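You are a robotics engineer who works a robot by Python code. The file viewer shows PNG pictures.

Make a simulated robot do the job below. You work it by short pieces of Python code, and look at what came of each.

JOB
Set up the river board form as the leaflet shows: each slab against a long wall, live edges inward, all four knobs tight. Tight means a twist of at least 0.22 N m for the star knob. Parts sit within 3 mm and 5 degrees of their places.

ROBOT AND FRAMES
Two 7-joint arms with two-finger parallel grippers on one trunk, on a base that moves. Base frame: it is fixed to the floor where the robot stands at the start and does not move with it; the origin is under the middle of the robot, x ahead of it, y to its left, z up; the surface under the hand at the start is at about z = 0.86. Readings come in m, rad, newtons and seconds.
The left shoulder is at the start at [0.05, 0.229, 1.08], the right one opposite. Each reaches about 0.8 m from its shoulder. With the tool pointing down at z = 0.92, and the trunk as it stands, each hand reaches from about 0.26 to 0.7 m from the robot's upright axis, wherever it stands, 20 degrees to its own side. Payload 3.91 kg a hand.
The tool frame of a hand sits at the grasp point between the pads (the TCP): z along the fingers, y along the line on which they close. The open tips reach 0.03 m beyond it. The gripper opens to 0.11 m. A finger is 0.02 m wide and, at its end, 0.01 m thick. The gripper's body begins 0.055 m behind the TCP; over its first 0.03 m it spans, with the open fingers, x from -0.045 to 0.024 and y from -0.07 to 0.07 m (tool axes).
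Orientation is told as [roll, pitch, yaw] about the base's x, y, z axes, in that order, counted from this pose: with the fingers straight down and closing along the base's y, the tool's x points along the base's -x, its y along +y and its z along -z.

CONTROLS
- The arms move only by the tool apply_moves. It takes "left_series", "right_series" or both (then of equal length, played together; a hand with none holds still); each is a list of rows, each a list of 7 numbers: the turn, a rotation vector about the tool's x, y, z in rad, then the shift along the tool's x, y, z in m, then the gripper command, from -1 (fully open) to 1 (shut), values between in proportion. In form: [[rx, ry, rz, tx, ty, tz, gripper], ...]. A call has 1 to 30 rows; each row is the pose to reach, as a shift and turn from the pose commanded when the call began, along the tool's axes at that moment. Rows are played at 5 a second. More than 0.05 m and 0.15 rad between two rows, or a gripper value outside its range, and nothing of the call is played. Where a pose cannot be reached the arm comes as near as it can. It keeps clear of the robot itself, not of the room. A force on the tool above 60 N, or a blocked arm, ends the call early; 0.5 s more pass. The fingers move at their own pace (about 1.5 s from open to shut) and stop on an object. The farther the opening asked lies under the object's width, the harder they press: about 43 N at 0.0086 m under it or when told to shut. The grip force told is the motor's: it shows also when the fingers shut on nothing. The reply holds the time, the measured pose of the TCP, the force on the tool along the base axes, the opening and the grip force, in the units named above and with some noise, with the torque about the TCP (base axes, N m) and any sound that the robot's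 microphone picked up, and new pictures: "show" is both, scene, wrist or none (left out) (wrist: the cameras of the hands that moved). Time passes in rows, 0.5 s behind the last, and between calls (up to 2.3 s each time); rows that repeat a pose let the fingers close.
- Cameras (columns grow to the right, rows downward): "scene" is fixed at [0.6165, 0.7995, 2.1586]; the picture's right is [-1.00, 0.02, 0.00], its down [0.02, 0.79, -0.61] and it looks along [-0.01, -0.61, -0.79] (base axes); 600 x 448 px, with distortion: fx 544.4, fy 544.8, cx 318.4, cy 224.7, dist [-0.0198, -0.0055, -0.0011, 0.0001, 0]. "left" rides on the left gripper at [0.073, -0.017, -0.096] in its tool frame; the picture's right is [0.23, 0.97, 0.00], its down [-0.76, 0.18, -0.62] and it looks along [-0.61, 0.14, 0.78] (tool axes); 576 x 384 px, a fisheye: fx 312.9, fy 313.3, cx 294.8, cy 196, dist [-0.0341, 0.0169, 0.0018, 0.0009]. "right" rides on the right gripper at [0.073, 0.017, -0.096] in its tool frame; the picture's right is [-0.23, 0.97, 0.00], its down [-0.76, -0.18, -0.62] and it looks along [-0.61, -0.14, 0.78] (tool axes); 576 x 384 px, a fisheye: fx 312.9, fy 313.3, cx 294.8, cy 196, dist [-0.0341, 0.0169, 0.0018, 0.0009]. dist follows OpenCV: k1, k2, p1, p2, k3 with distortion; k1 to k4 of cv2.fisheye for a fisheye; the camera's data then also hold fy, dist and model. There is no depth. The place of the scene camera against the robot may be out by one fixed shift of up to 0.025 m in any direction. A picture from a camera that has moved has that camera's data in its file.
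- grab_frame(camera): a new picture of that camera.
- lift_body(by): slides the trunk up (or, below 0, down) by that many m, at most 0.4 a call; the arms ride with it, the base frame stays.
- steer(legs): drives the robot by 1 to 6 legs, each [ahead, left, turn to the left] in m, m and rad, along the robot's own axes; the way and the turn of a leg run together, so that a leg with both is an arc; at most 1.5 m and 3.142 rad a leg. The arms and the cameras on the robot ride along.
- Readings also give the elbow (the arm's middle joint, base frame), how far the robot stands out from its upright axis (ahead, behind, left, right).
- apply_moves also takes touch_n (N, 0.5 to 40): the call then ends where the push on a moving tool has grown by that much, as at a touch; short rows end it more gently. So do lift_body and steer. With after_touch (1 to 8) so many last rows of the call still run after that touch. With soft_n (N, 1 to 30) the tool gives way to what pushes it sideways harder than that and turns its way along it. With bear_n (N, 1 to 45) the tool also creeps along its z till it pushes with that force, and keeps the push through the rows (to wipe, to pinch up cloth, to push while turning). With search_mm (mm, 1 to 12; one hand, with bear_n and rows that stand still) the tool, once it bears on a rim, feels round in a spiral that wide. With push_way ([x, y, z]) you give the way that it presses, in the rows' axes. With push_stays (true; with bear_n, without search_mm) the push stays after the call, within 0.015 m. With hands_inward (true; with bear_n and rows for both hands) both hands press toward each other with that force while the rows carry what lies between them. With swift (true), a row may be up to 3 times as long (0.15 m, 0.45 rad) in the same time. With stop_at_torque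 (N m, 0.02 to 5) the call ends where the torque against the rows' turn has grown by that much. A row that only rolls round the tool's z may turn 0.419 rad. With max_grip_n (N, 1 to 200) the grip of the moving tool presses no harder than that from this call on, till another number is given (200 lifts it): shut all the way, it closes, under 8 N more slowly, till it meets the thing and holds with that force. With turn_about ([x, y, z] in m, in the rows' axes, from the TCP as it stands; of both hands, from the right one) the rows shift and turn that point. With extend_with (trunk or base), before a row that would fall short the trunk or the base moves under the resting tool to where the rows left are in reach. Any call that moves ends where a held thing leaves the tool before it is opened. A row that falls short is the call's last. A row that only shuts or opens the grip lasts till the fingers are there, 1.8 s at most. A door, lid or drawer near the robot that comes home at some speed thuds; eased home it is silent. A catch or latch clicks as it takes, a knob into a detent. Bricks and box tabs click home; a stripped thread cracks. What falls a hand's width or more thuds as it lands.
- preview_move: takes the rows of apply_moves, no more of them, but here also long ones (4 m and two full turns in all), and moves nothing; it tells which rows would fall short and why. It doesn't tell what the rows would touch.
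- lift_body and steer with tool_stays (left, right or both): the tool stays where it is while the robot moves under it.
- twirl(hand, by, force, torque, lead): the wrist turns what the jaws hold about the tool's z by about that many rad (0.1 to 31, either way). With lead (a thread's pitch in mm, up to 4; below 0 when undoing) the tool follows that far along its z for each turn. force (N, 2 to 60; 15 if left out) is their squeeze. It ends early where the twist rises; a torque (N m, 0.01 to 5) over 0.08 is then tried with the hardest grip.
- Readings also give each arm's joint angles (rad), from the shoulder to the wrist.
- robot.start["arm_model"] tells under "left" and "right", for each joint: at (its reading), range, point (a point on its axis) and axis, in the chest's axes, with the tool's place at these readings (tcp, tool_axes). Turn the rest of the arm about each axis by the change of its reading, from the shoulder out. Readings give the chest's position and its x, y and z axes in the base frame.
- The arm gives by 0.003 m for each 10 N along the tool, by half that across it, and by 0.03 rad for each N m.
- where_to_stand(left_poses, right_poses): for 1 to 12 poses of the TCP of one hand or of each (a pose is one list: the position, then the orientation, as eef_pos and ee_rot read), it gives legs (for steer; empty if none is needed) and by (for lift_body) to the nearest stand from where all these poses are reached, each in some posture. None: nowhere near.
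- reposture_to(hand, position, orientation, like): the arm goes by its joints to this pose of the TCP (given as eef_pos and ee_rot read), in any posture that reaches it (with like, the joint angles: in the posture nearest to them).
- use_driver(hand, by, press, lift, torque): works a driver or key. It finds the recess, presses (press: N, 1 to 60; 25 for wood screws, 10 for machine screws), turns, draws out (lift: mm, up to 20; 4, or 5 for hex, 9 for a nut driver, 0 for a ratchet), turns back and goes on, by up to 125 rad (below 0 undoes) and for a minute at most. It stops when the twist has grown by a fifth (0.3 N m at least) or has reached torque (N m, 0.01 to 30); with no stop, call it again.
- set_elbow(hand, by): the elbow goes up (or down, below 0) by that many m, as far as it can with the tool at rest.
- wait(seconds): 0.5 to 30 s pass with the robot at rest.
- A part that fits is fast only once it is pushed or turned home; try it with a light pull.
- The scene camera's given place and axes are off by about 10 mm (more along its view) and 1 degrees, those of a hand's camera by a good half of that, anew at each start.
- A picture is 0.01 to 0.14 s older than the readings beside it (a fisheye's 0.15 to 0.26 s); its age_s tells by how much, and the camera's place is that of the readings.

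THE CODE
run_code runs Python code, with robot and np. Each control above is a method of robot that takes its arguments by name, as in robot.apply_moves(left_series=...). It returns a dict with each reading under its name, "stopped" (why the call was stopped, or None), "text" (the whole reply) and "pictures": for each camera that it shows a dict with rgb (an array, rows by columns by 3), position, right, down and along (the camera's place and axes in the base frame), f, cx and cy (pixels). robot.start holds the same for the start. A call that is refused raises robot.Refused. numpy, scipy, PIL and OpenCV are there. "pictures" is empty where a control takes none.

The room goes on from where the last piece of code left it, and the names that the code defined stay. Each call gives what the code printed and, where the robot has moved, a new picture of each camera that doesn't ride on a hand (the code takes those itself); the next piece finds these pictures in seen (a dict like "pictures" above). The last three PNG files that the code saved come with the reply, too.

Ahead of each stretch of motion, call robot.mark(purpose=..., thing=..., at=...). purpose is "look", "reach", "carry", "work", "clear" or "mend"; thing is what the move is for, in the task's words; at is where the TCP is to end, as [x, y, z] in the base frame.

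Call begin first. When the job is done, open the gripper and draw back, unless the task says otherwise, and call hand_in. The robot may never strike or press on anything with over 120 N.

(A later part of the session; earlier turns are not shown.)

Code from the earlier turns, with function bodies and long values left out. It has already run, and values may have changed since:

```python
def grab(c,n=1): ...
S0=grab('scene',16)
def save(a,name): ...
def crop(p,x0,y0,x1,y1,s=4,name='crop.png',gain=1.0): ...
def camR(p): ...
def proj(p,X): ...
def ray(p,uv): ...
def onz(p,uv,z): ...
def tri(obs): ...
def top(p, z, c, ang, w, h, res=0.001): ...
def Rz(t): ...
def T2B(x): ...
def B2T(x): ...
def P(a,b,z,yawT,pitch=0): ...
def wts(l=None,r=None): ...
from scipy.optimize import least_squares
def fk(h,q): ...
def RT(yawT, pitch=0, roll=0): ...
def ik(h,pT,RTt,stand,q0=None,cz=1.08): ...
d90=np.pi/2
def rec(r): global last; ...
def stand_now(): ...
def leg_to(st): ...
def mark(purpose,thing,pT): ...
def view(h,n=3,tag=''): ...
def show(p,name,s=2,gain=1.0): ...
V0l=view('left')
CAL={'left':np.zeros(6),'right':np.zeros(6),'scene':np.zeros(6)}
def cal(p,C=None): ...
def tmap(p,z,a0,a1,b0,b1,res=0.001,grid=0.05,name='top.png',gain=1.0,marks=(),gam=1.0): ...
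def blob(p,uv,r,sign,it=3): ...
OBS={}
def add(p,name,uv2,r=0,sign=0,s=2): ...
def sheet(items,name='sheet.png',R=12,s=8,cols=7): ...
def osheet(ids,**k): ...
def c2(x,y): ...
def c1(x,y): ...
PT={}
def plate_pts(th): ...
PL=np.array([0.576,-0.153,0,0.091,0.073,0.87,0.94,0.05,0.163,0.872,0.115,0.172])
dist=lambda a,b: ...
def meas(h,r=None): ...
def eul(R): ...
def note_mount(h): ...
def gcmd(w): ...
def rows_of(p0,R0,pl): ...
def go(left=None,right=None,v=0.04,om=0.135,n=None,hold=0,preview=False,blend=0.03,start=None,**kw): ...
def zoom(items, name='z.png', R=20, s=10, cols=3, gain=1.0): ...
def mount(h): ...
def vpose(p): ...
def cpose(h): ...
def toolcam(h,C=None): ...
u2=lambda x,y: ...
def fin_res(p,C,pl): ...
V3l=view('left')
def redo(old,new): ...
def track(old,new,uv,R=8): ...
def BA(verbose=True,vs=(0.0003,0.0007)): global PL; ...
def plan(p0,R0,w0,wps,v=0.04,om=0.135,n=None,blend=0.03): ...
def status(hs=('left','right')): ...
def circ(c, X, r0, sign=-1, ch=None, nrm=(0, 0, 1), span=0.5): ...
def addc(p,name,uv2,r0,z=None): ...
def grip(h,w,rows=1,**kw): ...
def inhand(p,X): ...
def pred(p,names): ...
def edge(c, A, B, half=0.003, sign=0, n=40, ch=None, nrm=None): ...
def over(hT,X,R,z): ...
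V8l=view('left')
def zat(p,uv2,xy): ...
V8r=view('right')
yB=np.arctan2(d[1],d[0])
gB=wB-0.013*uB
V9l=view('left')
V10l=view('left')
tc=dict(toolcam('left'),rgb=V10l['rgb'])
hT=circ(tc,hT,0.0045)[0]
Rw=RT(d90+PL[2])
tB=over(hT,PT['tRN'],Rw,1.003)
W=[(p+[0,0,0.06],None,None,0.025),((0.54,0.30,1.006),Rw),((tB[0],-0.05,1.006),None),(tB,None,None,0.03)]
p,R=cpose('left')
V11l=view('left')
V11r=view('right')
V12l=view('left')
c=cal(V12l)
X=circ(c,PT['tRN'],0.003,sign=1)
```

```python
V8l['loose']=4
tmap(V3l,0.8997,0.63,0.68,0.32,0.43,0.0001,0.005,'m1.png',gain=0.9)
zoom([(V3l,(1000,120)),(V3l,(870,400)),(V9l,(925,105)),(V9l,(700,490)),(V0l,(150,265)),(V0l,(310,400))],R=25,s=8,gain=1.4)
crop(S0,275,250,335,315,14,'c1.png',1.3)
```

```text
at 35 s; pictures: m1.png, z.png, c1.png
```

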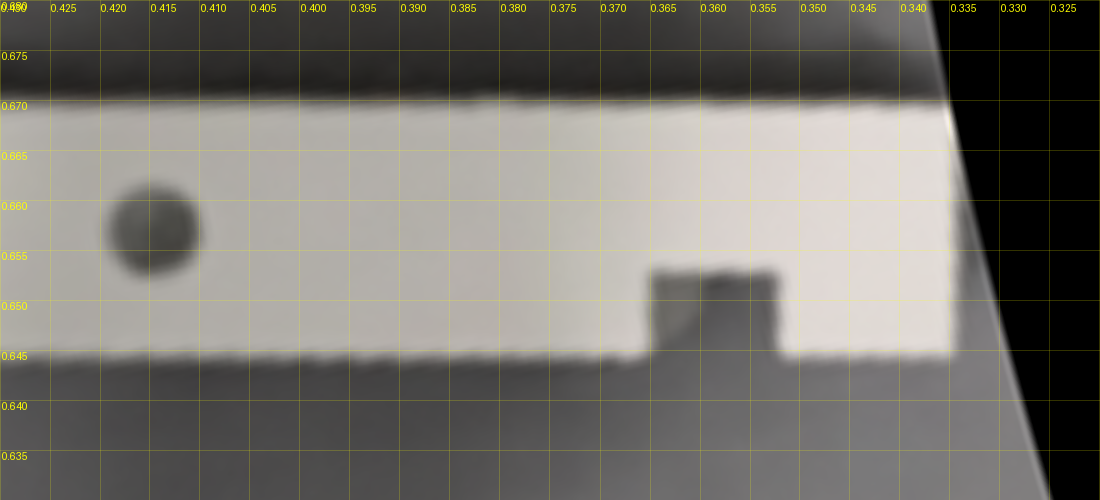

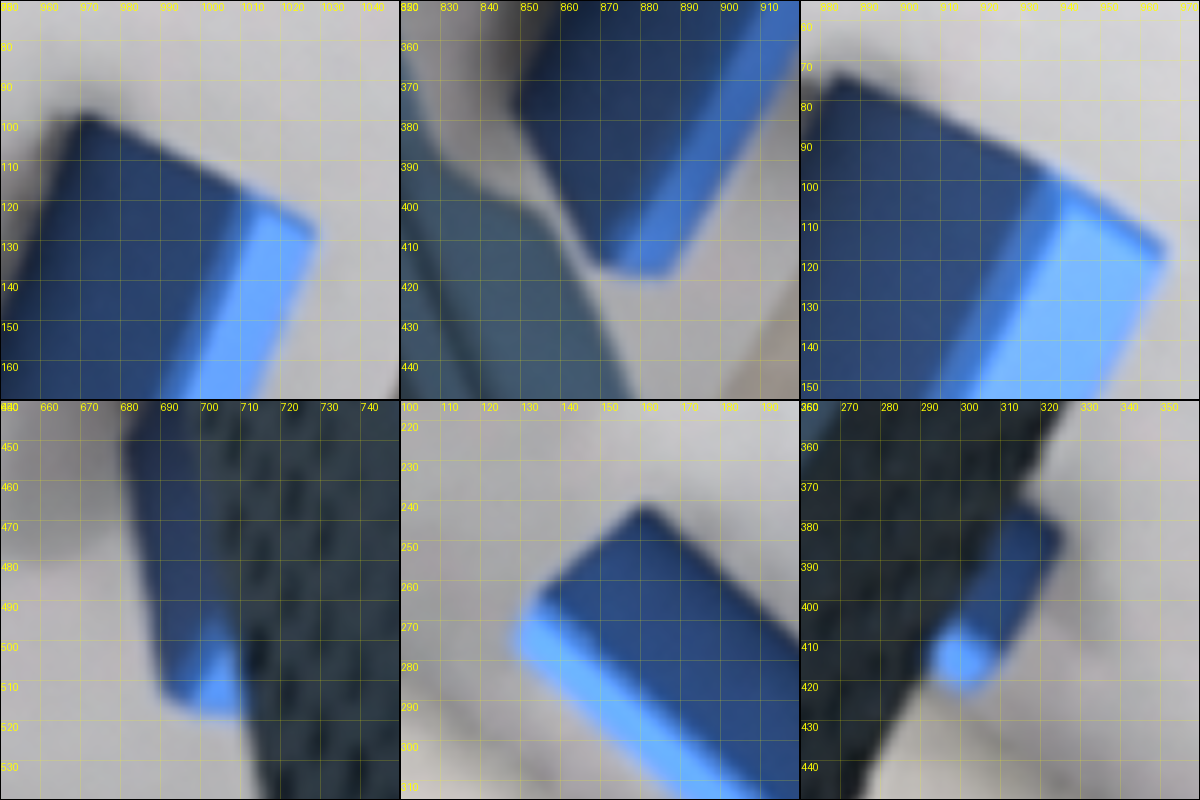

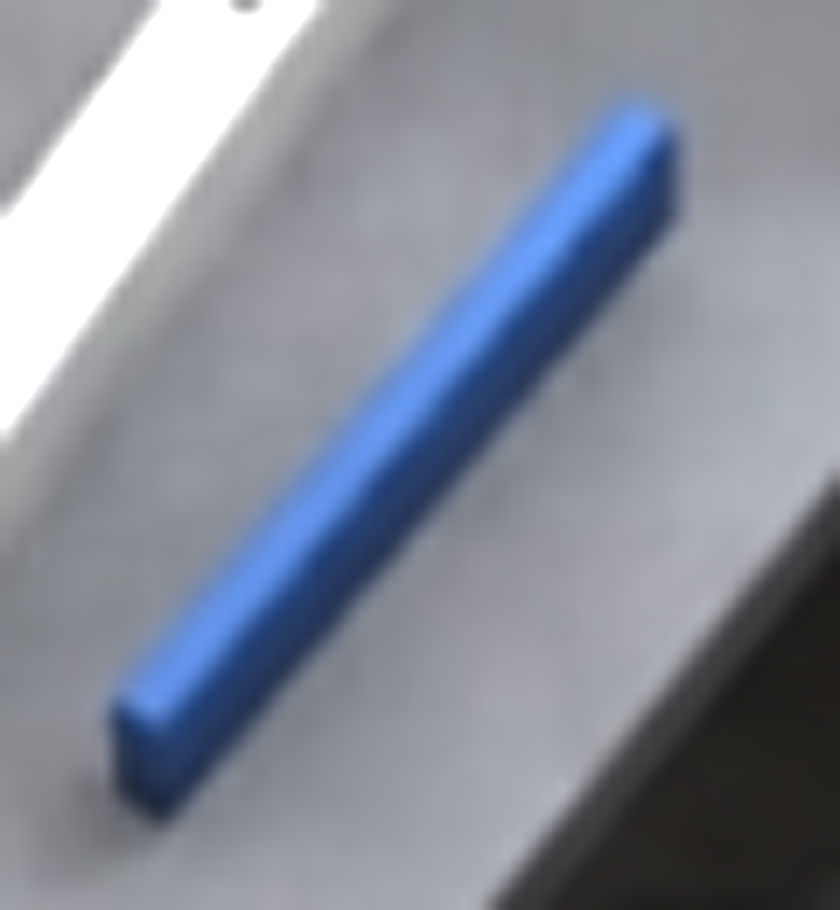

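```python
def T3(*obs): 
    X,e=tri([(cal(p),u2(*uv)) for p,uv in obs]);print(X,[x.tolist() for x in e]);return X
def Z(p,uv,z): return onz(cal(p),u2(*uv),z)
T3((V3l,(1010,117)),(V9l,(937,97)))
T3((V3l,(868,416)),(V9l,(690,514)))
T3((V3l,(970,97)),(V9l,(884,72)))
T3((V3l,(847,376)),(V9l,(681,450)))
for p,uv,z in[(V3l,(1010,117),0.8987),(V9l,(937,97),0.8987),(V3l,(1030,128),0.8997),(V9l,(967,117),0.8997),(V3l,(868,416),0.8987),(V9l,(690,514),0.8987),(V3l,(887,420),0.8997),(V3l,(970,97),0.86),(V9l,(884,72),0.86),(V3l,(847,376),0.86),(V9l,(681,450),0.86),(V0l,(161,240),0.86),(V0l,(327,384),0.86)]: print(uv,Z(p,uv,z))
```

```text
[0.4937 0.3242 0.8955] [[0.1, -0.1], [-0.2, 0.2]]
[0.4938 0.4893 0.8968] [[0.1, 0.2], [-0.1, -0.2]]
[0.4944 0.3241 0.8623] [[0.0, -0.0], [-0.0, 0.0]]
[0.4923 0.4912 0.8597] [[0.1, 0.2], [-0.1, -0.2]]
(1010, 117) [0.4963 0.3244 0.8987]
(937, 97) [0.4956 0.3242 0.8987]
(1030, 128) [0.4844 0.3245 0.8997]
(967, 117) [0.4849 0.3243 0.8997]
(868, 416) [0.4956 0.4878 0.8987]
(690, 514) [0.4948 0.4875 0.8987]
(887, 420) [0.4837 0.4874 0.8997]
(970, 97) [0.4929 0.3241 0.86  ]
(884, 72) [0.4933 0.324  0.86  ]
(847, 376) [0.4927 0.4908 0.86  ]
(681, 450) [0.4923 0.4911 0.86  ]
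(161, 240) [0.4847 0.3236 0.86  ]
(327, 384) [0.4849 0.4896 0.86  ]
at 35 s; pictures: none, as the robot has not moved
```

```python
p,R=cpose('left')
mark('clear','second long wall',p+[0,0,0.08])
grip('left',0.05)
gE=np.array([0.488,0.4067,0.903])
mark('reach','blue end wall',gE)
go(left=[(p+[0,0,0.078],None,None,0.03),((0.49,-0.055,1.0),RT(d90))],hold=1)
V13l=view('left');show(V13l,'l.png')
tmap(V13l,0.916,0.44,0.68,-0.09,0.04,0.0002,0.01,'m1.png')
```

```text
left p [ 0.4728 -0.1481  0.918 ] rpy [-0.0056  0.0049  1.5666] w 0.0497 gf 0.1 F [0.7 0.2 0.5] T [-0.03 -0.01  0.  ] q [ 1.98 -0.08 -1.81  1.79 -1.21  1.24  0.18] el [0.51 0.14 1.2 ]
t 35.3 stopped None {'left_mean force': [0.04, -0.08, -0.68], 'right_mean force': [0.05, -0.25, 0.07]}
left p [ 0.4891 -0.0565  0.9991] rpy [ 0.0007 -0.0033  1.5745] w 0.0497 gf 0.1 F [-0.9 -0.4 -0.4] T [0.   0.01 0.01] q [ 2.09  0.26 -1.7   1.96 -1.09  1.41  0.05] el [0.49 0.24 1.23]
t 37.1 stopped None {}
at 37 s; pictures: scene, l.png, m1.png
```

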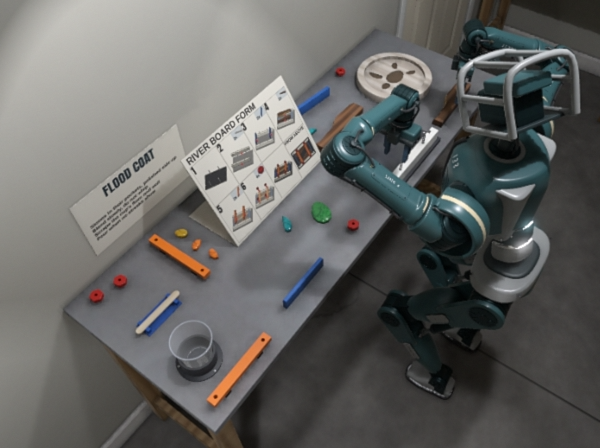

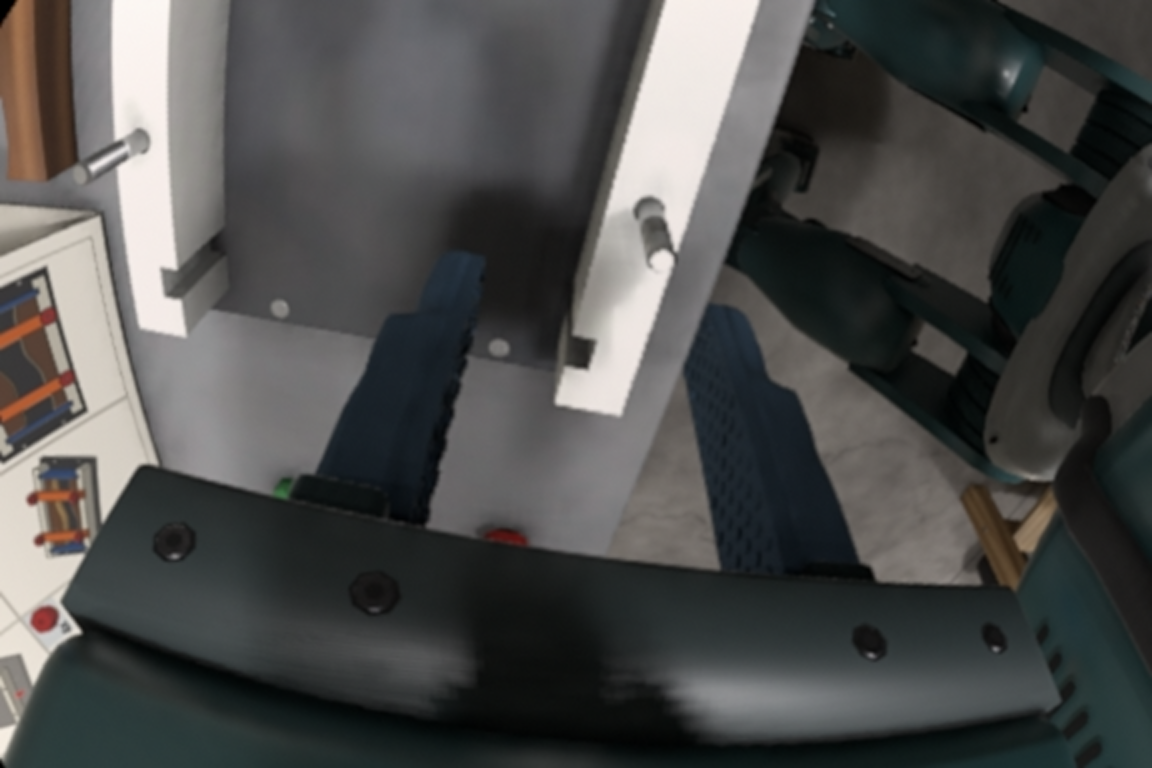

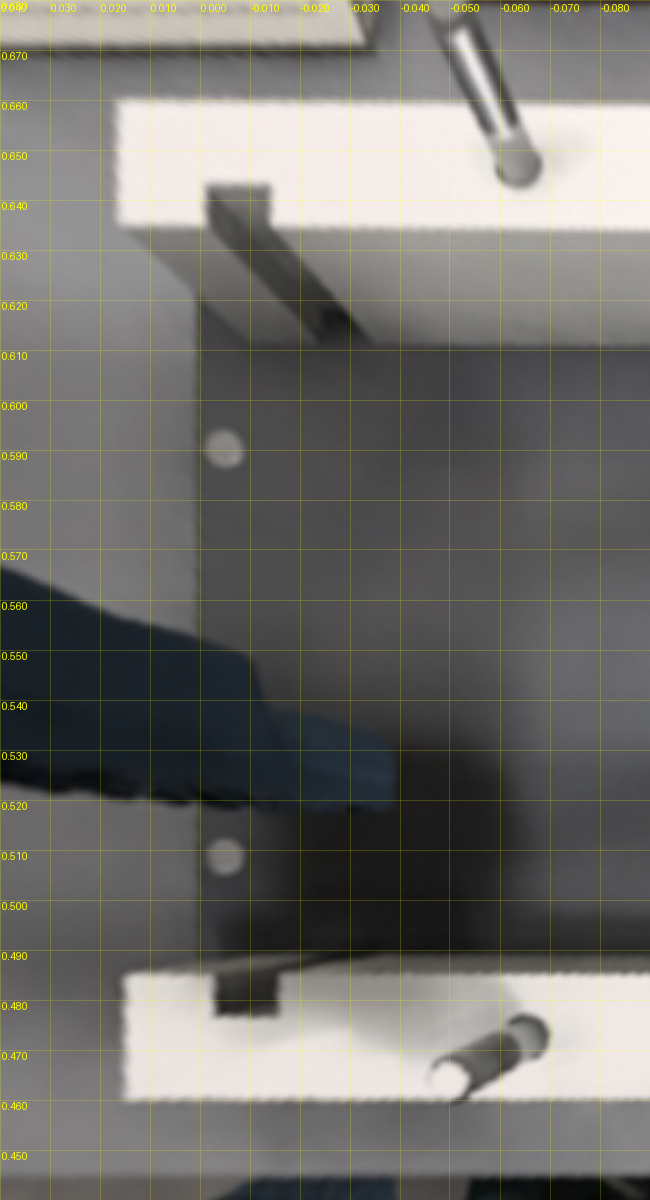

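```python
print(pred(V13l,['sLF','sLN','tLF','tLN']))
c=cal(V13l)
for n,uv,r0 in(('sLF',(280,308),0.0045),('sLN',(499,348),0.0045),('tLN',(661,259),0.003)):
    X=circ(c,onz(c,u2(*uv),PT[n][2]),r0,sign=1,ch=c['rgb'].mean(2));print(n,X,PT[n]);OBS[(V13l['id'],n)]=proj(c,X[0])
add(V13l,'tLF',(79,176.5))
BA(['bar2N'])
def calv(p): return cal(p,{p['hand']:CAL[p['hand']]+p.get('dv',0)})
def groove(c,a_bot,sa,bc,z=0.916):
    # sa=+1 for the far wall (groove opens toward -a)
    e1=edge(c,[a_bot-sa*0.0015,bc+0.0065,z],[a_bot-sa*0.0065,bc+0.0065,z],0.002,n=12)
    e2=edge(c,[a_bot-sa*0.0015,bc-0.0065,z],[a_bot-sa*0.0065,bc-0.0065,z],0.002,n=12)
    e3=edge(c,[a_bot,bc+0.004,z],[a_bot,bc-0.004,z],0.002,n=12)
    b1=(e1[0][1]+e1[1][1])/2;b2=(e2[0][1]+e2[1][1])/2;a=(e3[0][0]+e3[1][0])/2
    print('groove a',round(a,4),'b',round((b1+b2)/2,4),'w',round(b1-b2,4));return np.array([a,(b1+b2)/2,z])
c=calv(V13l);print(V13l['dv'])
gLF=groove(c,0.6433,1,-0.0076);gLN=groove(c,0.4767,-1,-0.0093)
for a in(0.66,0.635,0.485,0.46): print(edge(c,[a,-0.02,0.916],[a,-0.04,0.916],0.002)[:2],edge(c,[a,-0.075,0.916],[a,-0.11,0.916],0.002)[:2])
go(left=[((0.488,0.33,0.99),RT(d90),0.04),(gE+[0,-0.02,0.06],None,None,0.03)],hold=1)
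V14l=view('left');show(V14l,'l.png')
```

```text
{'sLF': array([279.1, 303.5]), 'sLN': array([497.5, 343. ]), 'tLF': array([ 78.8, 170.3]), 'tLN': array([660.2, 257. ])}
sLF (array([0.6098, 0.0242, 0.8749]), np.float64(0.004495807293998076), np.float64(0.0002719234007432646)) [0.6099 0.0217 0.8749]
sLN (array([0.5093, 0.0239, 0.8749]), np.float64(0.00441023537557558), np.float64(0.00023622642360618783)) [0.5101 0.0217 0.8749]
tLN (array([ 0.4718, -0.0647,  0.9489]), np.float64(0.0029849180131401895), np.float64(0.0003616191751110252)) [ 0.4725 -0.0654  0.9489]
cost 138.1 nobs 79
left [-0.0006 -0.0019  0.001  -0.0073 -0.0034 -0.0003] sd [0.0002 0.0007 0.0011 0.0017 0.0012 0.001 ]
right [ 0.0041 -0.0062 -0.0027  0.0009 -0.0183 -0.0038] sd [0.0004 0.0008 0.001  0.002  0.0019 0.0011]
scene [ 0.0142  0.0043  0.0251  0.0111  0.0058 -0.0006] sd [0.0043 0.0055 0.0025 0.0034 0.0026 0.0016]
PL [ 0.559  -0.1358 -0.001   0.0875  0.0701  0.8757  0.9494  0.0499  0.1569  0.8755  0.109   0.164 ] 
 sd [0.0003 0.0004 0.0011 0.0002 0.0001 0.0013 0.0012 0.0002 0.0003 0.0012 0.0004 0.0004]
bar2N [0.7314 0.539  0.8904] [0.0004 0.0007 0.0013]
bad [(1, 'bLN', array([ 1.2, -0.2])), (1, 'bLF', array([ 1.1, -1.3])), (1, 'cLN', array([-0.8,  1. ])), (2, 'sLF', array([-0.1,  0.9])), (2, 'tLF', array([-0.3,  1.4])), (2, 'bLF', array([1.2, 0.9])), (2, 'cLF', array([-0.3,  1.2])), (3, 'sRN', array([-0.8,  1.3])), (3, 'sLF', array([ 0.2, -3.4])), (3, 'cLF', array([ 0.2, -2.2])), (3, 'cRF', array([0.4, 1.4])), (3, 'cRN', array([-2.2,  0.6])), (9, 'bRN', array([-0.9, -0.7])), (9, 'cRN', array([1.3, 0.3])), (23, 'tLN', array([0.1, 1.7]))]
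dv big {2: array([ 0.0102, -0.0042, -0.0033, -0.0018, -0.0074,  0.0053]), 3: array([ 0.0096, -0.0024, -0.0016, -0.0009, -0.0042,  0.0032])}
[ 0.0004 -0.0007  0.     -0.0007 -0.0001 -0.001 ]
groove a 0.6426 b -0.0092 w 0.013
groove a 0.4767 b -0.0109 w 0.0129
(array([ 0.6593, -0.02  ,  0.916 ]), array([ 0.6592, -0.04  ,  0.916 ])) (array([ 0.6588, -0.075 ,  0.916 ]), array([ 0.659, -0.11 ,  0.916]))
(array([ 0.6341, -0.02  ,  0.916 ]), array([ 0.634, -0.04 ,  0.916])) (array([ 0.634, -0.075,  0.916]), array([ 0.6337, -0.11  ,  0.916 ]))
(array([ 0.4863, -0.02  ,  0.916 ]), array([ 0.4849, -0.04  ,  0.916 ])) (array([ 0.4852, -0.075 ,  0.916 ]), array([ 0.4852, -0.11  ,  0.916 ]))
(array([ 0.4601, -0.02  ,  0.916 ]), array([ 0.46 , -0.04 ,  0.916])) (array([ 0.4602, -0.075 ,  0.916 ]), array([ 0.4601, -0.11  ,  0.916 ]))
left p [0.4897 0.3861 0.9624] rpy [0.0008 0.0038 1.5657] w 0.0395 gf 0.1 F [-0.5 -0.1 -0.1] T [0.01 0.01 0.01] q [ 2.03  1.64 -1.75  2.06 -1.46  1.83 -1.15] el [0.22 0.49 1.07]
t 40.3 stopped None {}
at 40 s; pictures: scene, l.png
```

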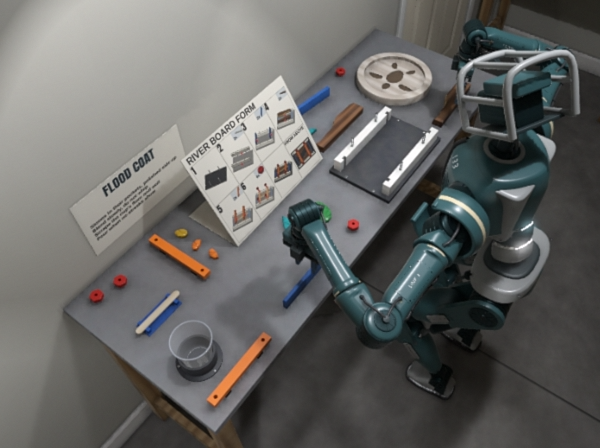

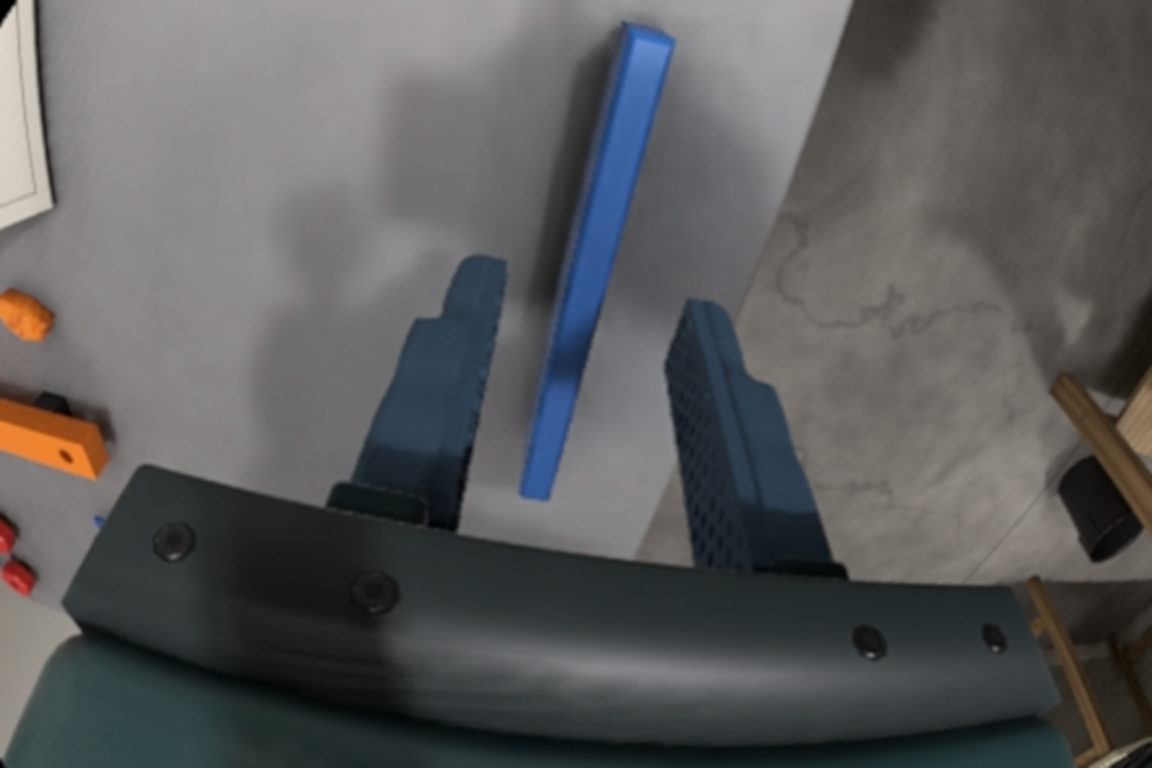

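```python
_ls=least_squares
def least_squares(f,x0,**k):
    if k.get('max_nfev')==25: k['max_nfev']=60;k['diff_step']=None
    return _ls(f,x0,**k)
BA(['bar2N']);BA(['bar2N'])
print(pred(V13l,['sLF','sLN','tLF','tLN']),V13l['dv'])
zoom([(V13l,(280,308)),(V13l,(499,348)),(V13l,(661,259)),(V13l,(79,176)),(V14l,(648,35)),(V14l,(535,492))],R=16,s=12,gain=1.0)
```

```text
cost 56.8 nobs 79
left [-0.0005 -0.0013  0.0016 -0.0066 -0.0019 -0.0021] sd [0.0002 0.0007 0.001  0.0016 0.0011 0.0009]
right [ 0.0041 -0.0058 -0.0022  0.0021 -0.0185 -0.0054] sd [0.0004 0.0007 0.0009 0.002  0.0018 0.0011]
scene [0.0123 0.0049 0.0255 0.0109 0.005  0.0005] sd [0.0041 0.0053 0.0024 0.0033 0.0026 0.0016]
PL [ 0.5596 -0.1351  0.0008  0.0875  0.0701  0.8759  0.9494  0.0499  0.1574  0.8759  0.1087  0.1647] 
 sd [0.0002 0.0004 0.001  0.0001 0.0001 0.0011 0.0011 0.0002 0.0002 0.0011 0.0003 0.0003]
bar2N [0.731  0.54   0.8903] [0.0004 0.0006 0.0012]
bad [(1, 'bLF', array([ 1.2, -1.1])), (1, 'cLN', array([-0.5,  1.3])), (2, 'bLF', array([ 1.1, -0.2])), (3, 'cRF', array([-0.9,  0.6]))]
dv big {2: array([ 0.012 , -0.0042, -0.0036, -0.0023, -0.0096,  0.0129]), 3: array([ 0.008 , -0.0035, -0.0031,  0.0001, -0.0147,  0.017 ])}
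cost 56.8 nobs 79
left [-0.0005 -0.0013  0.0016 -0.0066 -0.0019 -0.0021] sd [0.0002 0.0007 0.001  0.0016 0.0011 0.0009]
right [ 0.0041 -0.0058 -0.0022  0.0021 -0.0185 -0.0054] sd [0.0004 0.0007 0.0009 0.002  0.0018 0.0011]
scene [0.0123 0.0049 0.0255 0.0109 0.005  0.0005] sd [0.0041 0.0053 0.0024 0.0033 0.0026 0.0016]
PL [ 0.5596 -0.1351  0.0008  0.0875  0.0701  0.8759  0.9494  0.0499  0.1574  0.8759  0.1087  0.1647] 
 sd [0.0002 0.0004 0.001  0.0001 0.0001 0.0011 0.0011 0.0002 0.0002 0.0011 0.0003 0.0003]
bar2N [0.731  0.54   0.8903] [0.0004 0.0006 0.0012]
bad [(1, 'bLF', array([ 1.2, -1.1])), (1, 'cLN', array([-0.5,  1.3])), (2, 'bLF', array([ 1.1, -0.2])), (3, 'cRF', array([-0.9,  0.6]))]
dv big {2: array([ 0.012 , -0.0042, -0.0036, -0.0023, -0.0096,  0.0129]), 3: array([ 0.008 , -0.0035, -0.0031,  0.0001, -0.0147,  0.017 ])}
{'sLF': array([279.5, 306.2]), 'sLN': array([498.4, 345.4]), 'tLF': array([ 79.2, 173. ]), 'tLN': array([661.7, 259. ])} [-0.     -0.0005 -0.     -0.0005  0.0002 -0.0009]
at 40 s; pictures: z.png
```

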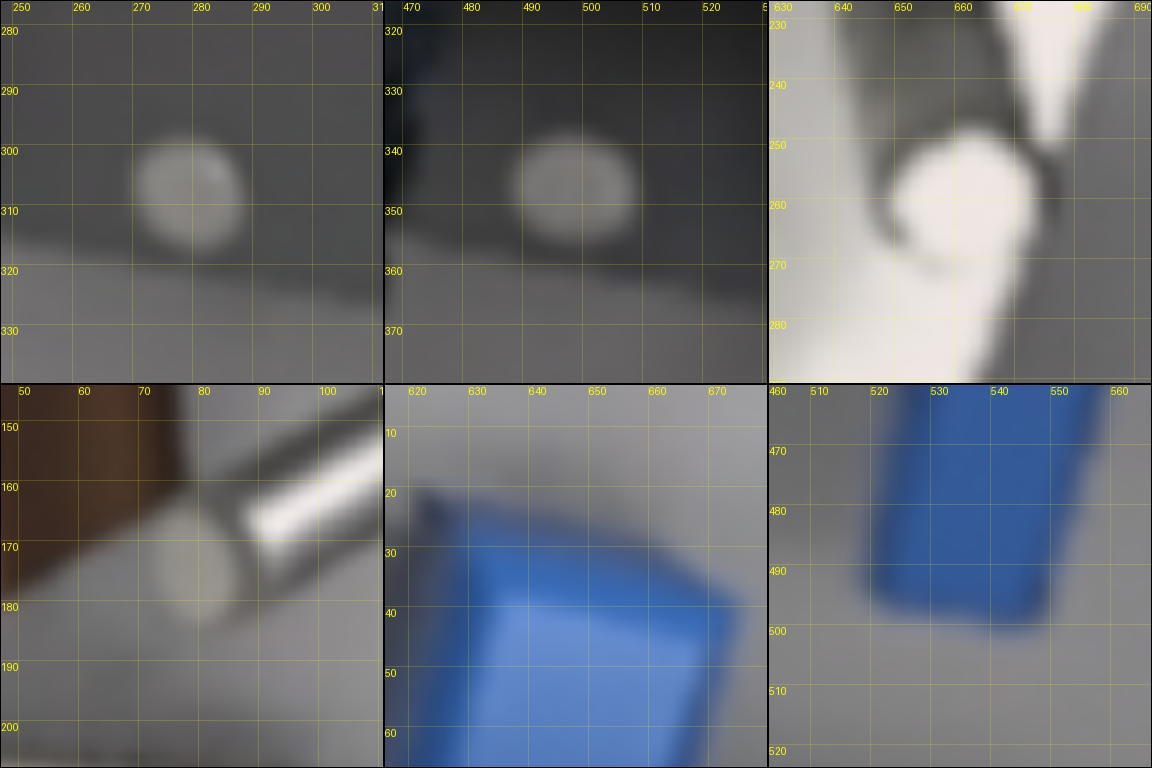

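```python
add(V13l,'tLF',(79.5,174));add(V13l,'tLN',(662,260));BA(False)
c=calv(V13l);gLF=groove(c,0.6433,1,-0.0085);gLN=groove(c,0.4767,-1,-0.010)
ZT=PT['hB1'][2];print(ZT)
for z in(ZT,ZT-0.002):
    print(Z(V14l,(633,38.5),z),Z(V14l,(669,46),z),Z(V14l,(524,497),z),Z(V14l,(547,501),z),Z(V14l,(675,39),z-0.002))
T3((V3l,(1014,121.5)),(V9l,(943,105)),(V14l,(633,38.5)))
T3((V3l,(1029,130)),(V9l,(965,120)),(V14l,(669,46)))
T3((V3l,(886,420)),(V14l,(547,501)))
T3((V3l,(874,419)),(V9l,(697,518)),(V14l,(524,497)))
```

```text
cost 53.6 nobs 79
left [-0.0004 -0.0012  0.0016 -0.0074 -0.0018 -0.0015] sd [0.0002 0.0007 0.001  0.0016 0.0011 0.0009]
right [ 0.0041 -0.0058 -0.0022  0.0023 -0.0181 -0.0056] sd [0.0004 0.0007 0.0009 0.002  0.0018 0.0011]
scene [0.0128 0.0046 0.0254 0.0111 0.0053 0.0006] sd [0.0041 0.0053 0.0024 0.0033 0.0025 0.0016]
PL [ 0.5597 -0.1352  0.0003  0.0875  0.07    0.8759  0.9494  0.0499  0.1574  0.8759  0.1087  0.1647] 
 sd [0.0002 0.0004 0.001  0.0001 0.0001 0.0011 0.0011 0.0002 0.0002 0.0011 0.0003 0.0003]
bad [(1, 'bLF', array([ 1.1, -1.1])), (1, 'cLN', array([-0.5,  1.3])), (2, 'bLF', array([ 1.1, -0.3])), (3, 'cRF', array([-0.9,  0.6]))]
dv big {2: array([ 0.0121, -0.0044, -0.0037, -0.0008, -0.0094,  0.0126]), 3: array([ 0.008 , -0.0033, -0.0031, -0.0005, -0.0145,  0.0171])}
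groove a 0.6434 b -0.0083 w 0.0128
groove a 0.4771 b -0.0097 w 0.0128
0.8998338738369169
[0.4925 0.3255 0.8998] [0.4835 0.3251 0.8998] [0.4915 0.4864 0.8998] [0.4828 0.4866 0.8998] [0.4823 0.323  0.8978]
[0.4923 0.3256 0.8978] [0.4832 0.3252 0.8978] [0.4913 0.4886 0.8978] [0.4825 0.4888 0.8978] [0.482  0.3231 0.8958]
[0.4923 0.3253 0.8982] [[0.1, 0.1], [-0.3, 0.2], [0.1, -0.5]]
[0.4834 0.3253 0.8984] [[-0.3, -0.3], [0.5, 0.4], [-0.2, 0.2]]
[0.4824 0.4891 0.8977] [[-0.0, -0.0], [0.0, 0.1]]
[0.4912 0.4887 0.8987] [[-0.1, -0.4], [0.2, -0.4], [0.0, 0.9]]
at 40 s; pictures: none, as the robot has not moved
```

```python
gE=np.array([0.4873,0.4066,0.903]);yE=d90+0.006
go(left=[(gE+[0,0,0.025],RT(yE)),(gE,None)],v=0.025)
grip('left',0.0)
V15l=view('left');show(V15l,'l.png')
eT=inhand(V15l,[0.4873,0.4066,0.899]);print(eT)
tc=dict(toolcam('left'),rgb=V15l['rgb'])
for y in(-0.006,0.006): print(edge(tc,[0.065,y,eT[2]+0.0015],[0.015,y,eT[2]+0.0015],0.002,ch=V15l['rgb'][...,2]-V15l['rgb'][...,0]))
```

```text
left p [0.4881 0.4074 0.9031] rpy [0.0005 0.0019 1.5715] w 0.0395 gf 0.1 F [-1.  -0.3 -0.1] T [-0.02 -0.01  0.01] q [ 2.    1.71 -1.9   2.05 -1.58  1.68 -1.23] el [0.2  0.49 1.06]
t 41.6 stopped None {}
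left p [0.488  0.4089 0.9045] rpy [0.0019 0.0012 1.5818] w 0.011 gf 42.9 F [-0.2  0.7 -0.2] T [ 0.05 -0.    0.  ] q [ 1.99  1.71 -1.89  2.05 -1.58  1.68 -1.22] el [0.2  0.49 1.06]
t 42.6 stopped None {'left_mean force': [0.12, -0.29, -0.15], 'right_mean force': [0.03, -0.16, -0.17]}
[0.0022 0.0007 0.0055]
(array([ 0.065 , -0.0058,  0.007 ]), array([ 0.015 , -0.0049,  0.007 ]), np.float64(0.0002781698782637962))
(array([0.065 , 0.0063, 0.007 ]), array([0.015 , 0.0059, 0.007 ]), np.float64(7.307638595791506e-05))
at 43 s; pictures: scene, l.png
```

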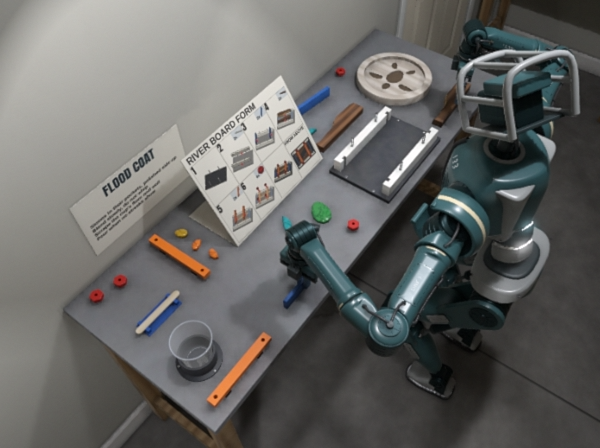

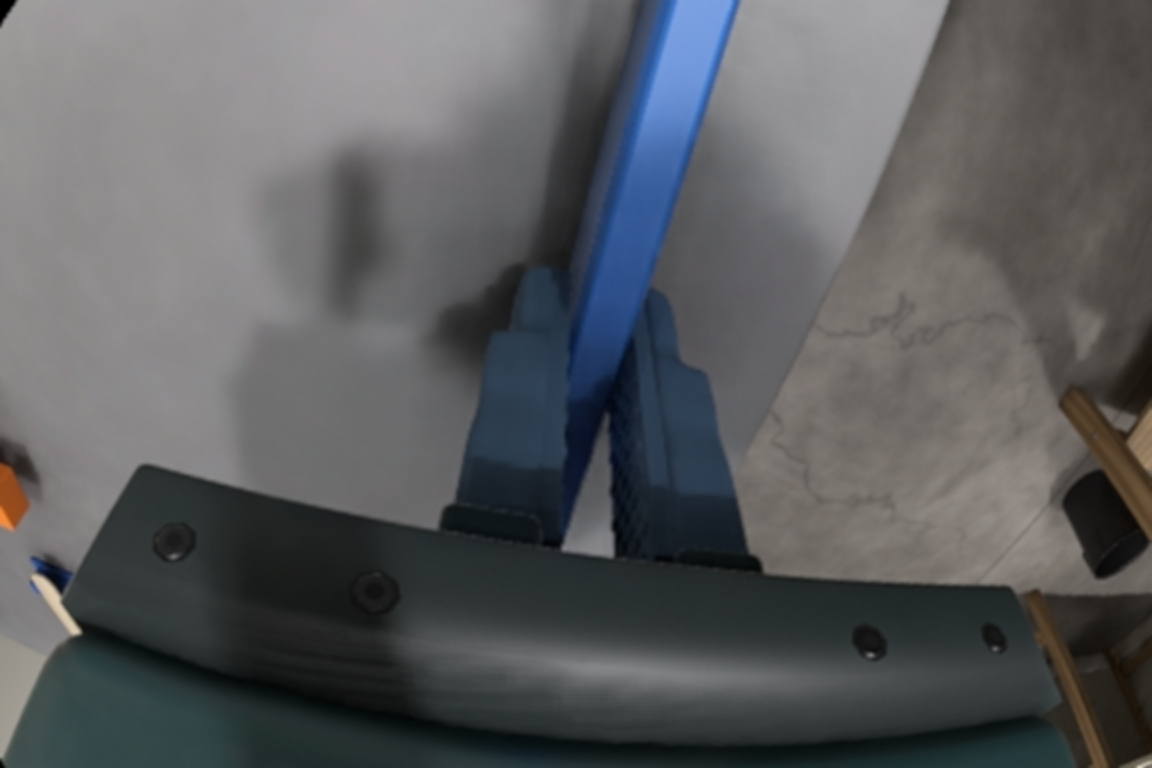

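```python
eT=np.array([0.0018,0.0002,0.005])
gc=(gLF+gLN)/2;yg=np.arctan2(*(gLF-gLN)[1::-1]);Rg=RT(yg);tE=over(eT,gc,Rg,0.968);print(tE,yg)
mark('carry','blue end wall',[tE[0],tE[1],0.921])
p,R=cpose('left')
W=[(p+[0,0,0.04],None,None,0.025),((0.50,0.36,0.98),RT(d90-0.2)),((0.555,0.08,0.985),Rg),(tE+[0,0.01,0.01],None,None,0.03),(tE,None,None,0.01)]
go(left=W,hold=2)
p,R=cpose('left');print('err',tE-p,eul(R))
V16l=view('left');V16r=view('right');show(V16l,'l.png');zoom([(V16r,(1070,480))],R=45,s=10,gain=1.3)
```

```text
[ 0.562  -0.0092  0.968 ] 0.00875700344183766
left p [ 0.5591 -0.0105  0.9651] rpy [ 0.0018 -0.0023  0.005 ] w 0.0109 gf 42.8 F [ 0.1 -0.3 -1. ] T [ 0.02 -0.01  0.  ] q [ 1.93  0.4  -1.72  1.86 -1.26  1.47 -1.71] el [0.5  0.28 1.18]
t 47.1 stopped None {'left_mean force': [-0.1, -0.14, -0.56], 'right_mean force': [-0.35, -0.35, 0.06]}
err [0.0029 0.0013 0.0029] [ 0.0018 -0.0023  0.005 ]
at 47 s; pictures: scene, l.png, z.png
```

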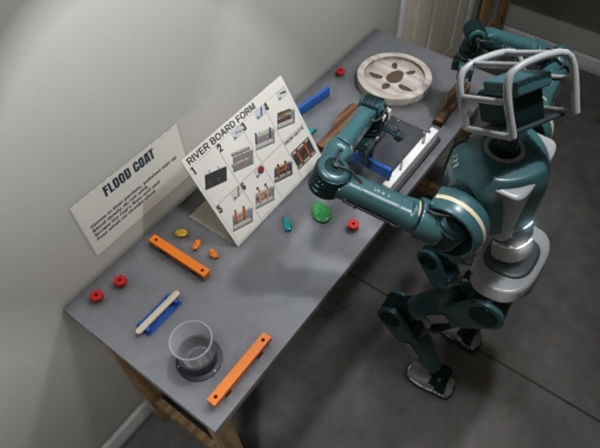

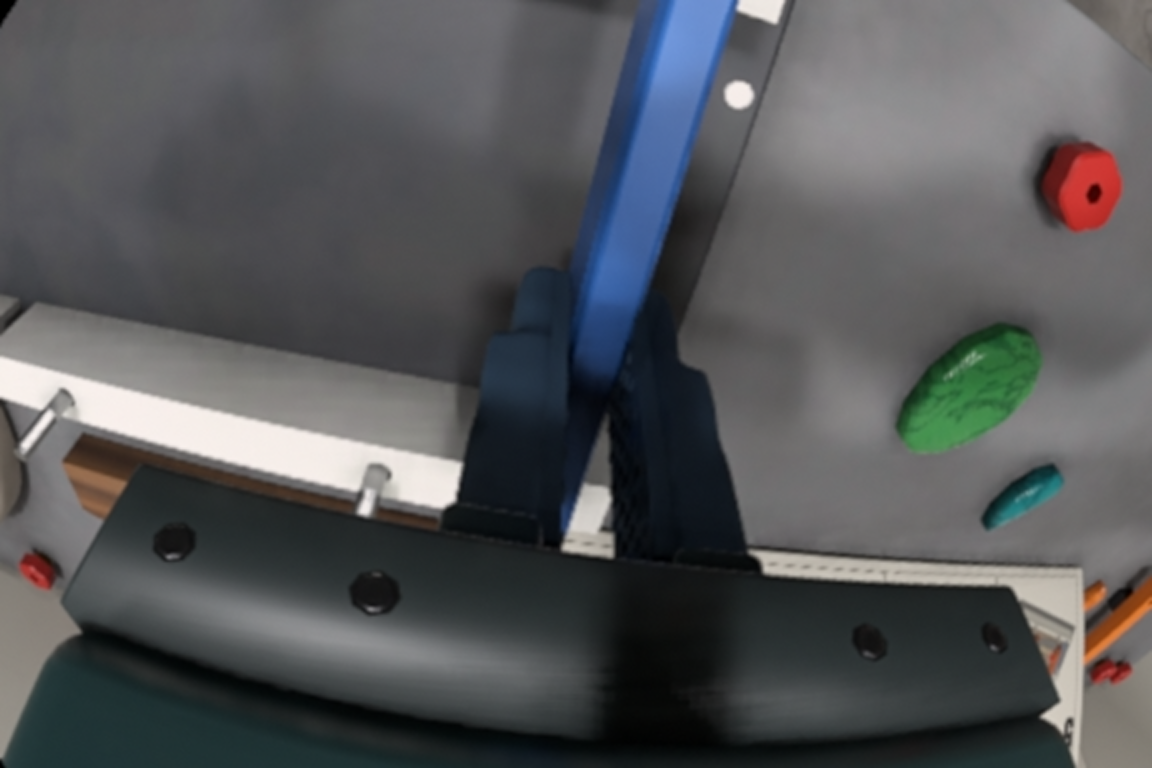

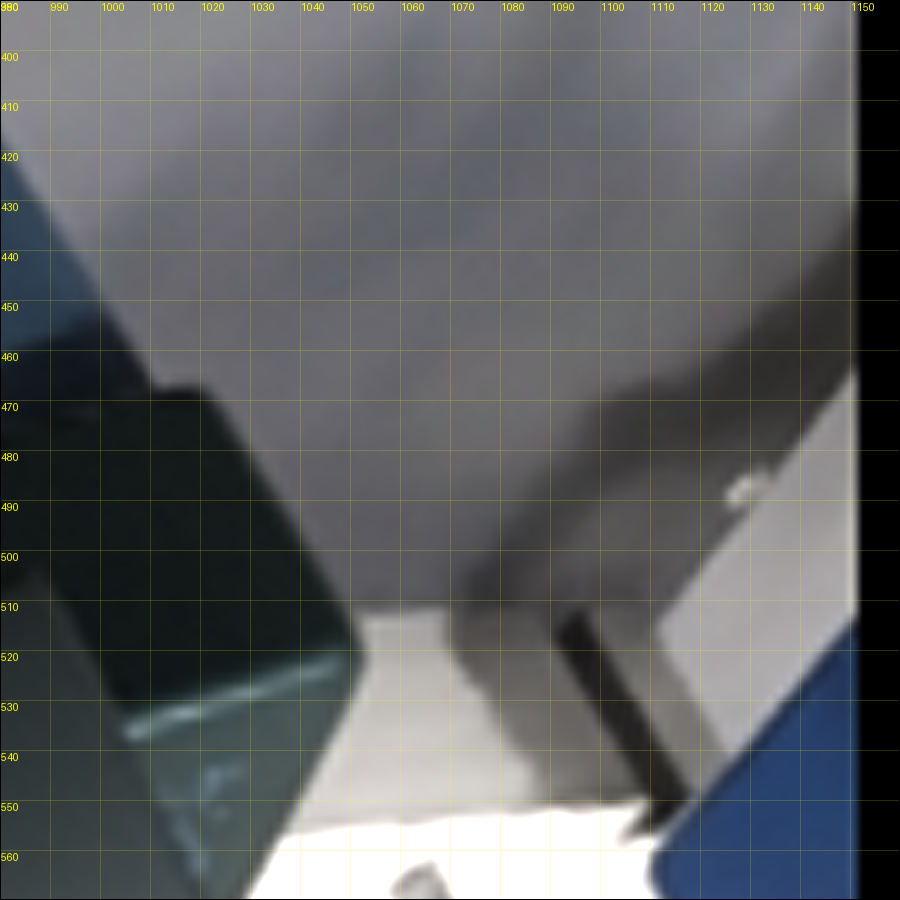

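```python
print(pred(V16l,['sLN','tRF','k1']))
c=cal(V16l)
X=circ(c,onz(c,u2(739,95),PT['sLN'][2]),0.0045,sign=1,ch=c['rgb'].mean(2));print(X,PT['sLN'])
print('near wall end corner',Z(V16l,(777,24),0.916))
def px(p,X): return ((proj(cal(p),X)+0.5)*2-0.5).round(1)
p,R=vpose(V16l)
for L in(0.082,):
  for dz,ch in((0.040-0.002,0),(0.040,0.002)):
    print(px(V16r,p+R@(eT+[-L+ch,-0.006+ch,dz])))
print('groove',px(V16r,gLF+[0,-0.0065,0]),px(V16r,gLF+[0,0.0065,0]),px(V16r,gLF+[-0.008,-0.0065,0]))
zoom([(V16r,(1120,570)),(V8r,(1120,570)),(V16l,(760,30))],R=20,s=11,gain=1.0)
S3=view('scene',12);crop(S3,340,140,410,200,14,'c1.png',1.2)
```

```text
{'sLN': array([735.7,  97.1]), 'tRF': array([ 18.6, 454.9]), 'k1': array([1092. ,  196.3])}
(array([0.5086, 0.0228, 0.8759]), np.float64(0.004407958533780603), np.float64(0.00011123598001327678)) [0.5097 0.0222 0.8759]
near wall end corner [0.4845 0.0151 0.916 ]
[1110.7  559.7]
[1112.5  555.7]
groove [1104.8  556.5] [1113.8  555.5] [1110.9  549.6]
at 47 s; pictures: z.png, c1.png
```

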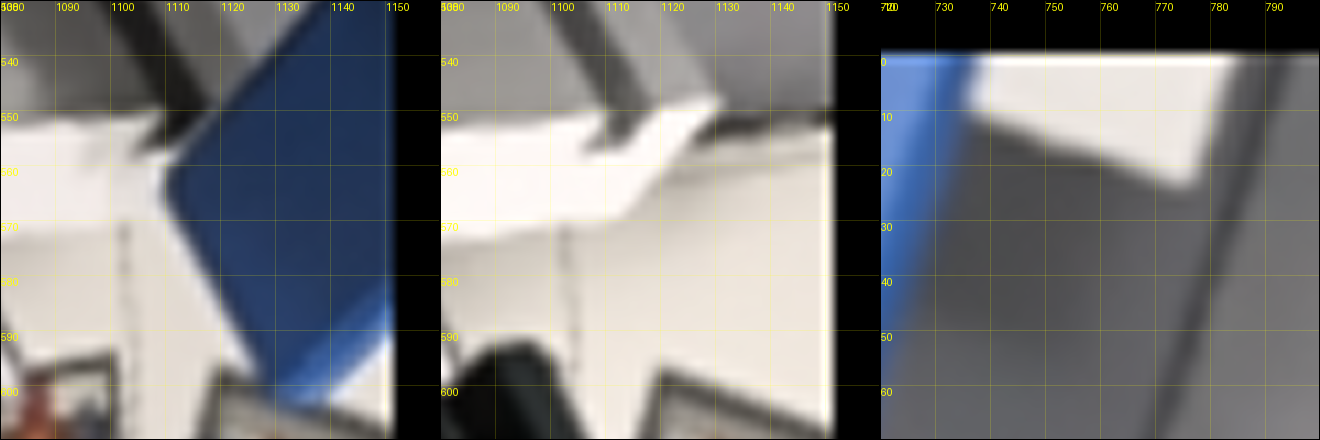

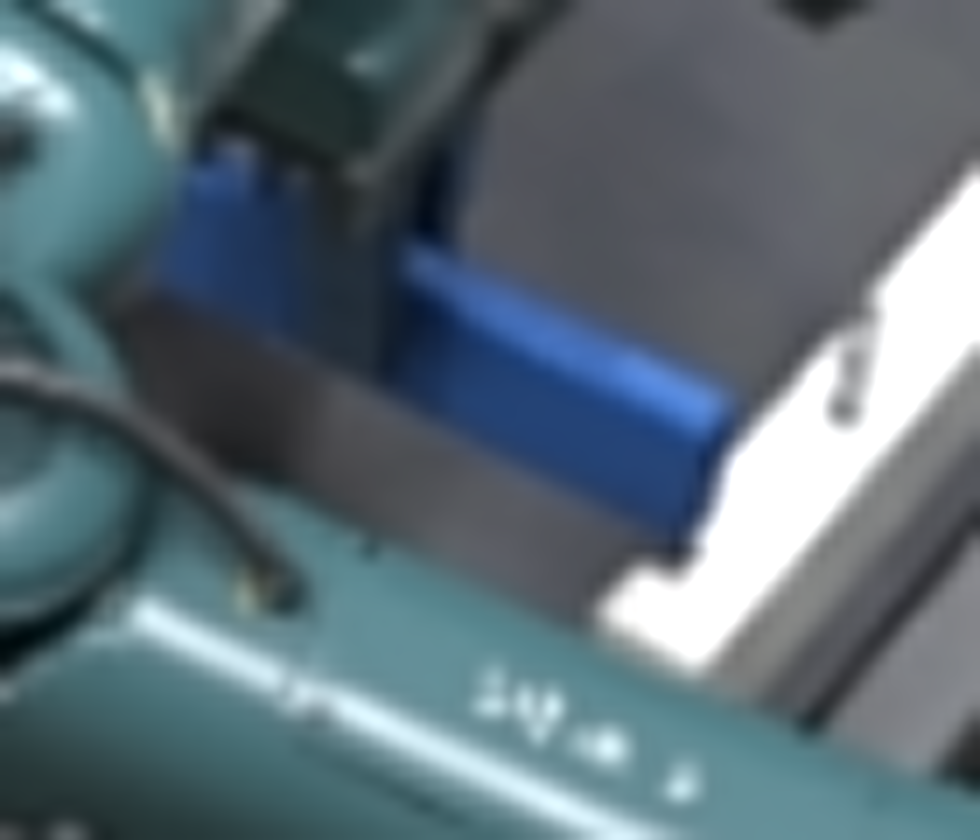

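```python
OBS[(V16l['id'],'sLN')]=proj(c,X[0]);addc(V16l,'k1',(1094,193),0.0045);add(V16l,'k4',(37,572));add(S0,'k4',((252+0.5)/5-0.5+290,(252+0.5)/5-0.5+20),2.2,-1,s=1)
tE=np.array([0.5610,-0.0089,0.9645])
go(left=[(tE,Rg)],n=2)
p,R=cpose('left');print('err',tE-p)
go(left=[([tE[0],tE[1],0.962],Rg,None,0.002),([tE[0],tE[1],0.915],Rg)],v=0.005,blend=0,touch_n=5)
V17l=view('left');show(V17l,'l.png')
```

```text
k1 [0.487  0.1663 0.8819] r 0.00392 e 0.00026 was [0.4884 0.1662 0.8819]
left p [ 0.5627 -0.0082  0.9652] rpy [ 0.0023 -0.0026  0.0062] w 0.0109 gf 42.5 F [-0.8  0.4 -0.5] T [-0.05  0.   -0.03] q [ 1.92  0.4  -1.72  1.86 -1.26  1.48 -1.72] el [0.49 0.28 1.18]
t 47.9 stopped None {}
err [-0.0017 -0.0007 -0.0007]
left p [ 0.5608 -0.0097  0.9195] rpy [-0.0014  0.0042  0.0078] w 0.0109 gf 42.9 F [-0.2  1.8  0. ] T [ 0.05 -0.08 -0.11] q [ 1.86  0.4  -1.79  1.89 -1.34  1.39 -1.69] el [0.5  0.28 1.16]
t 51.2 stopped stopped in row 14 (left hand): the force on the tool changed by as much as was asked; the commanded pose now lies on the row's line, as far along as the tool got {'stopped in row 14 (left hand)': "the force on the tool changed by as much as was asked; the commanded pose now lies on the row's line, as far along as the tool got"}
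at 51 s; pictures: scene, l.png
```

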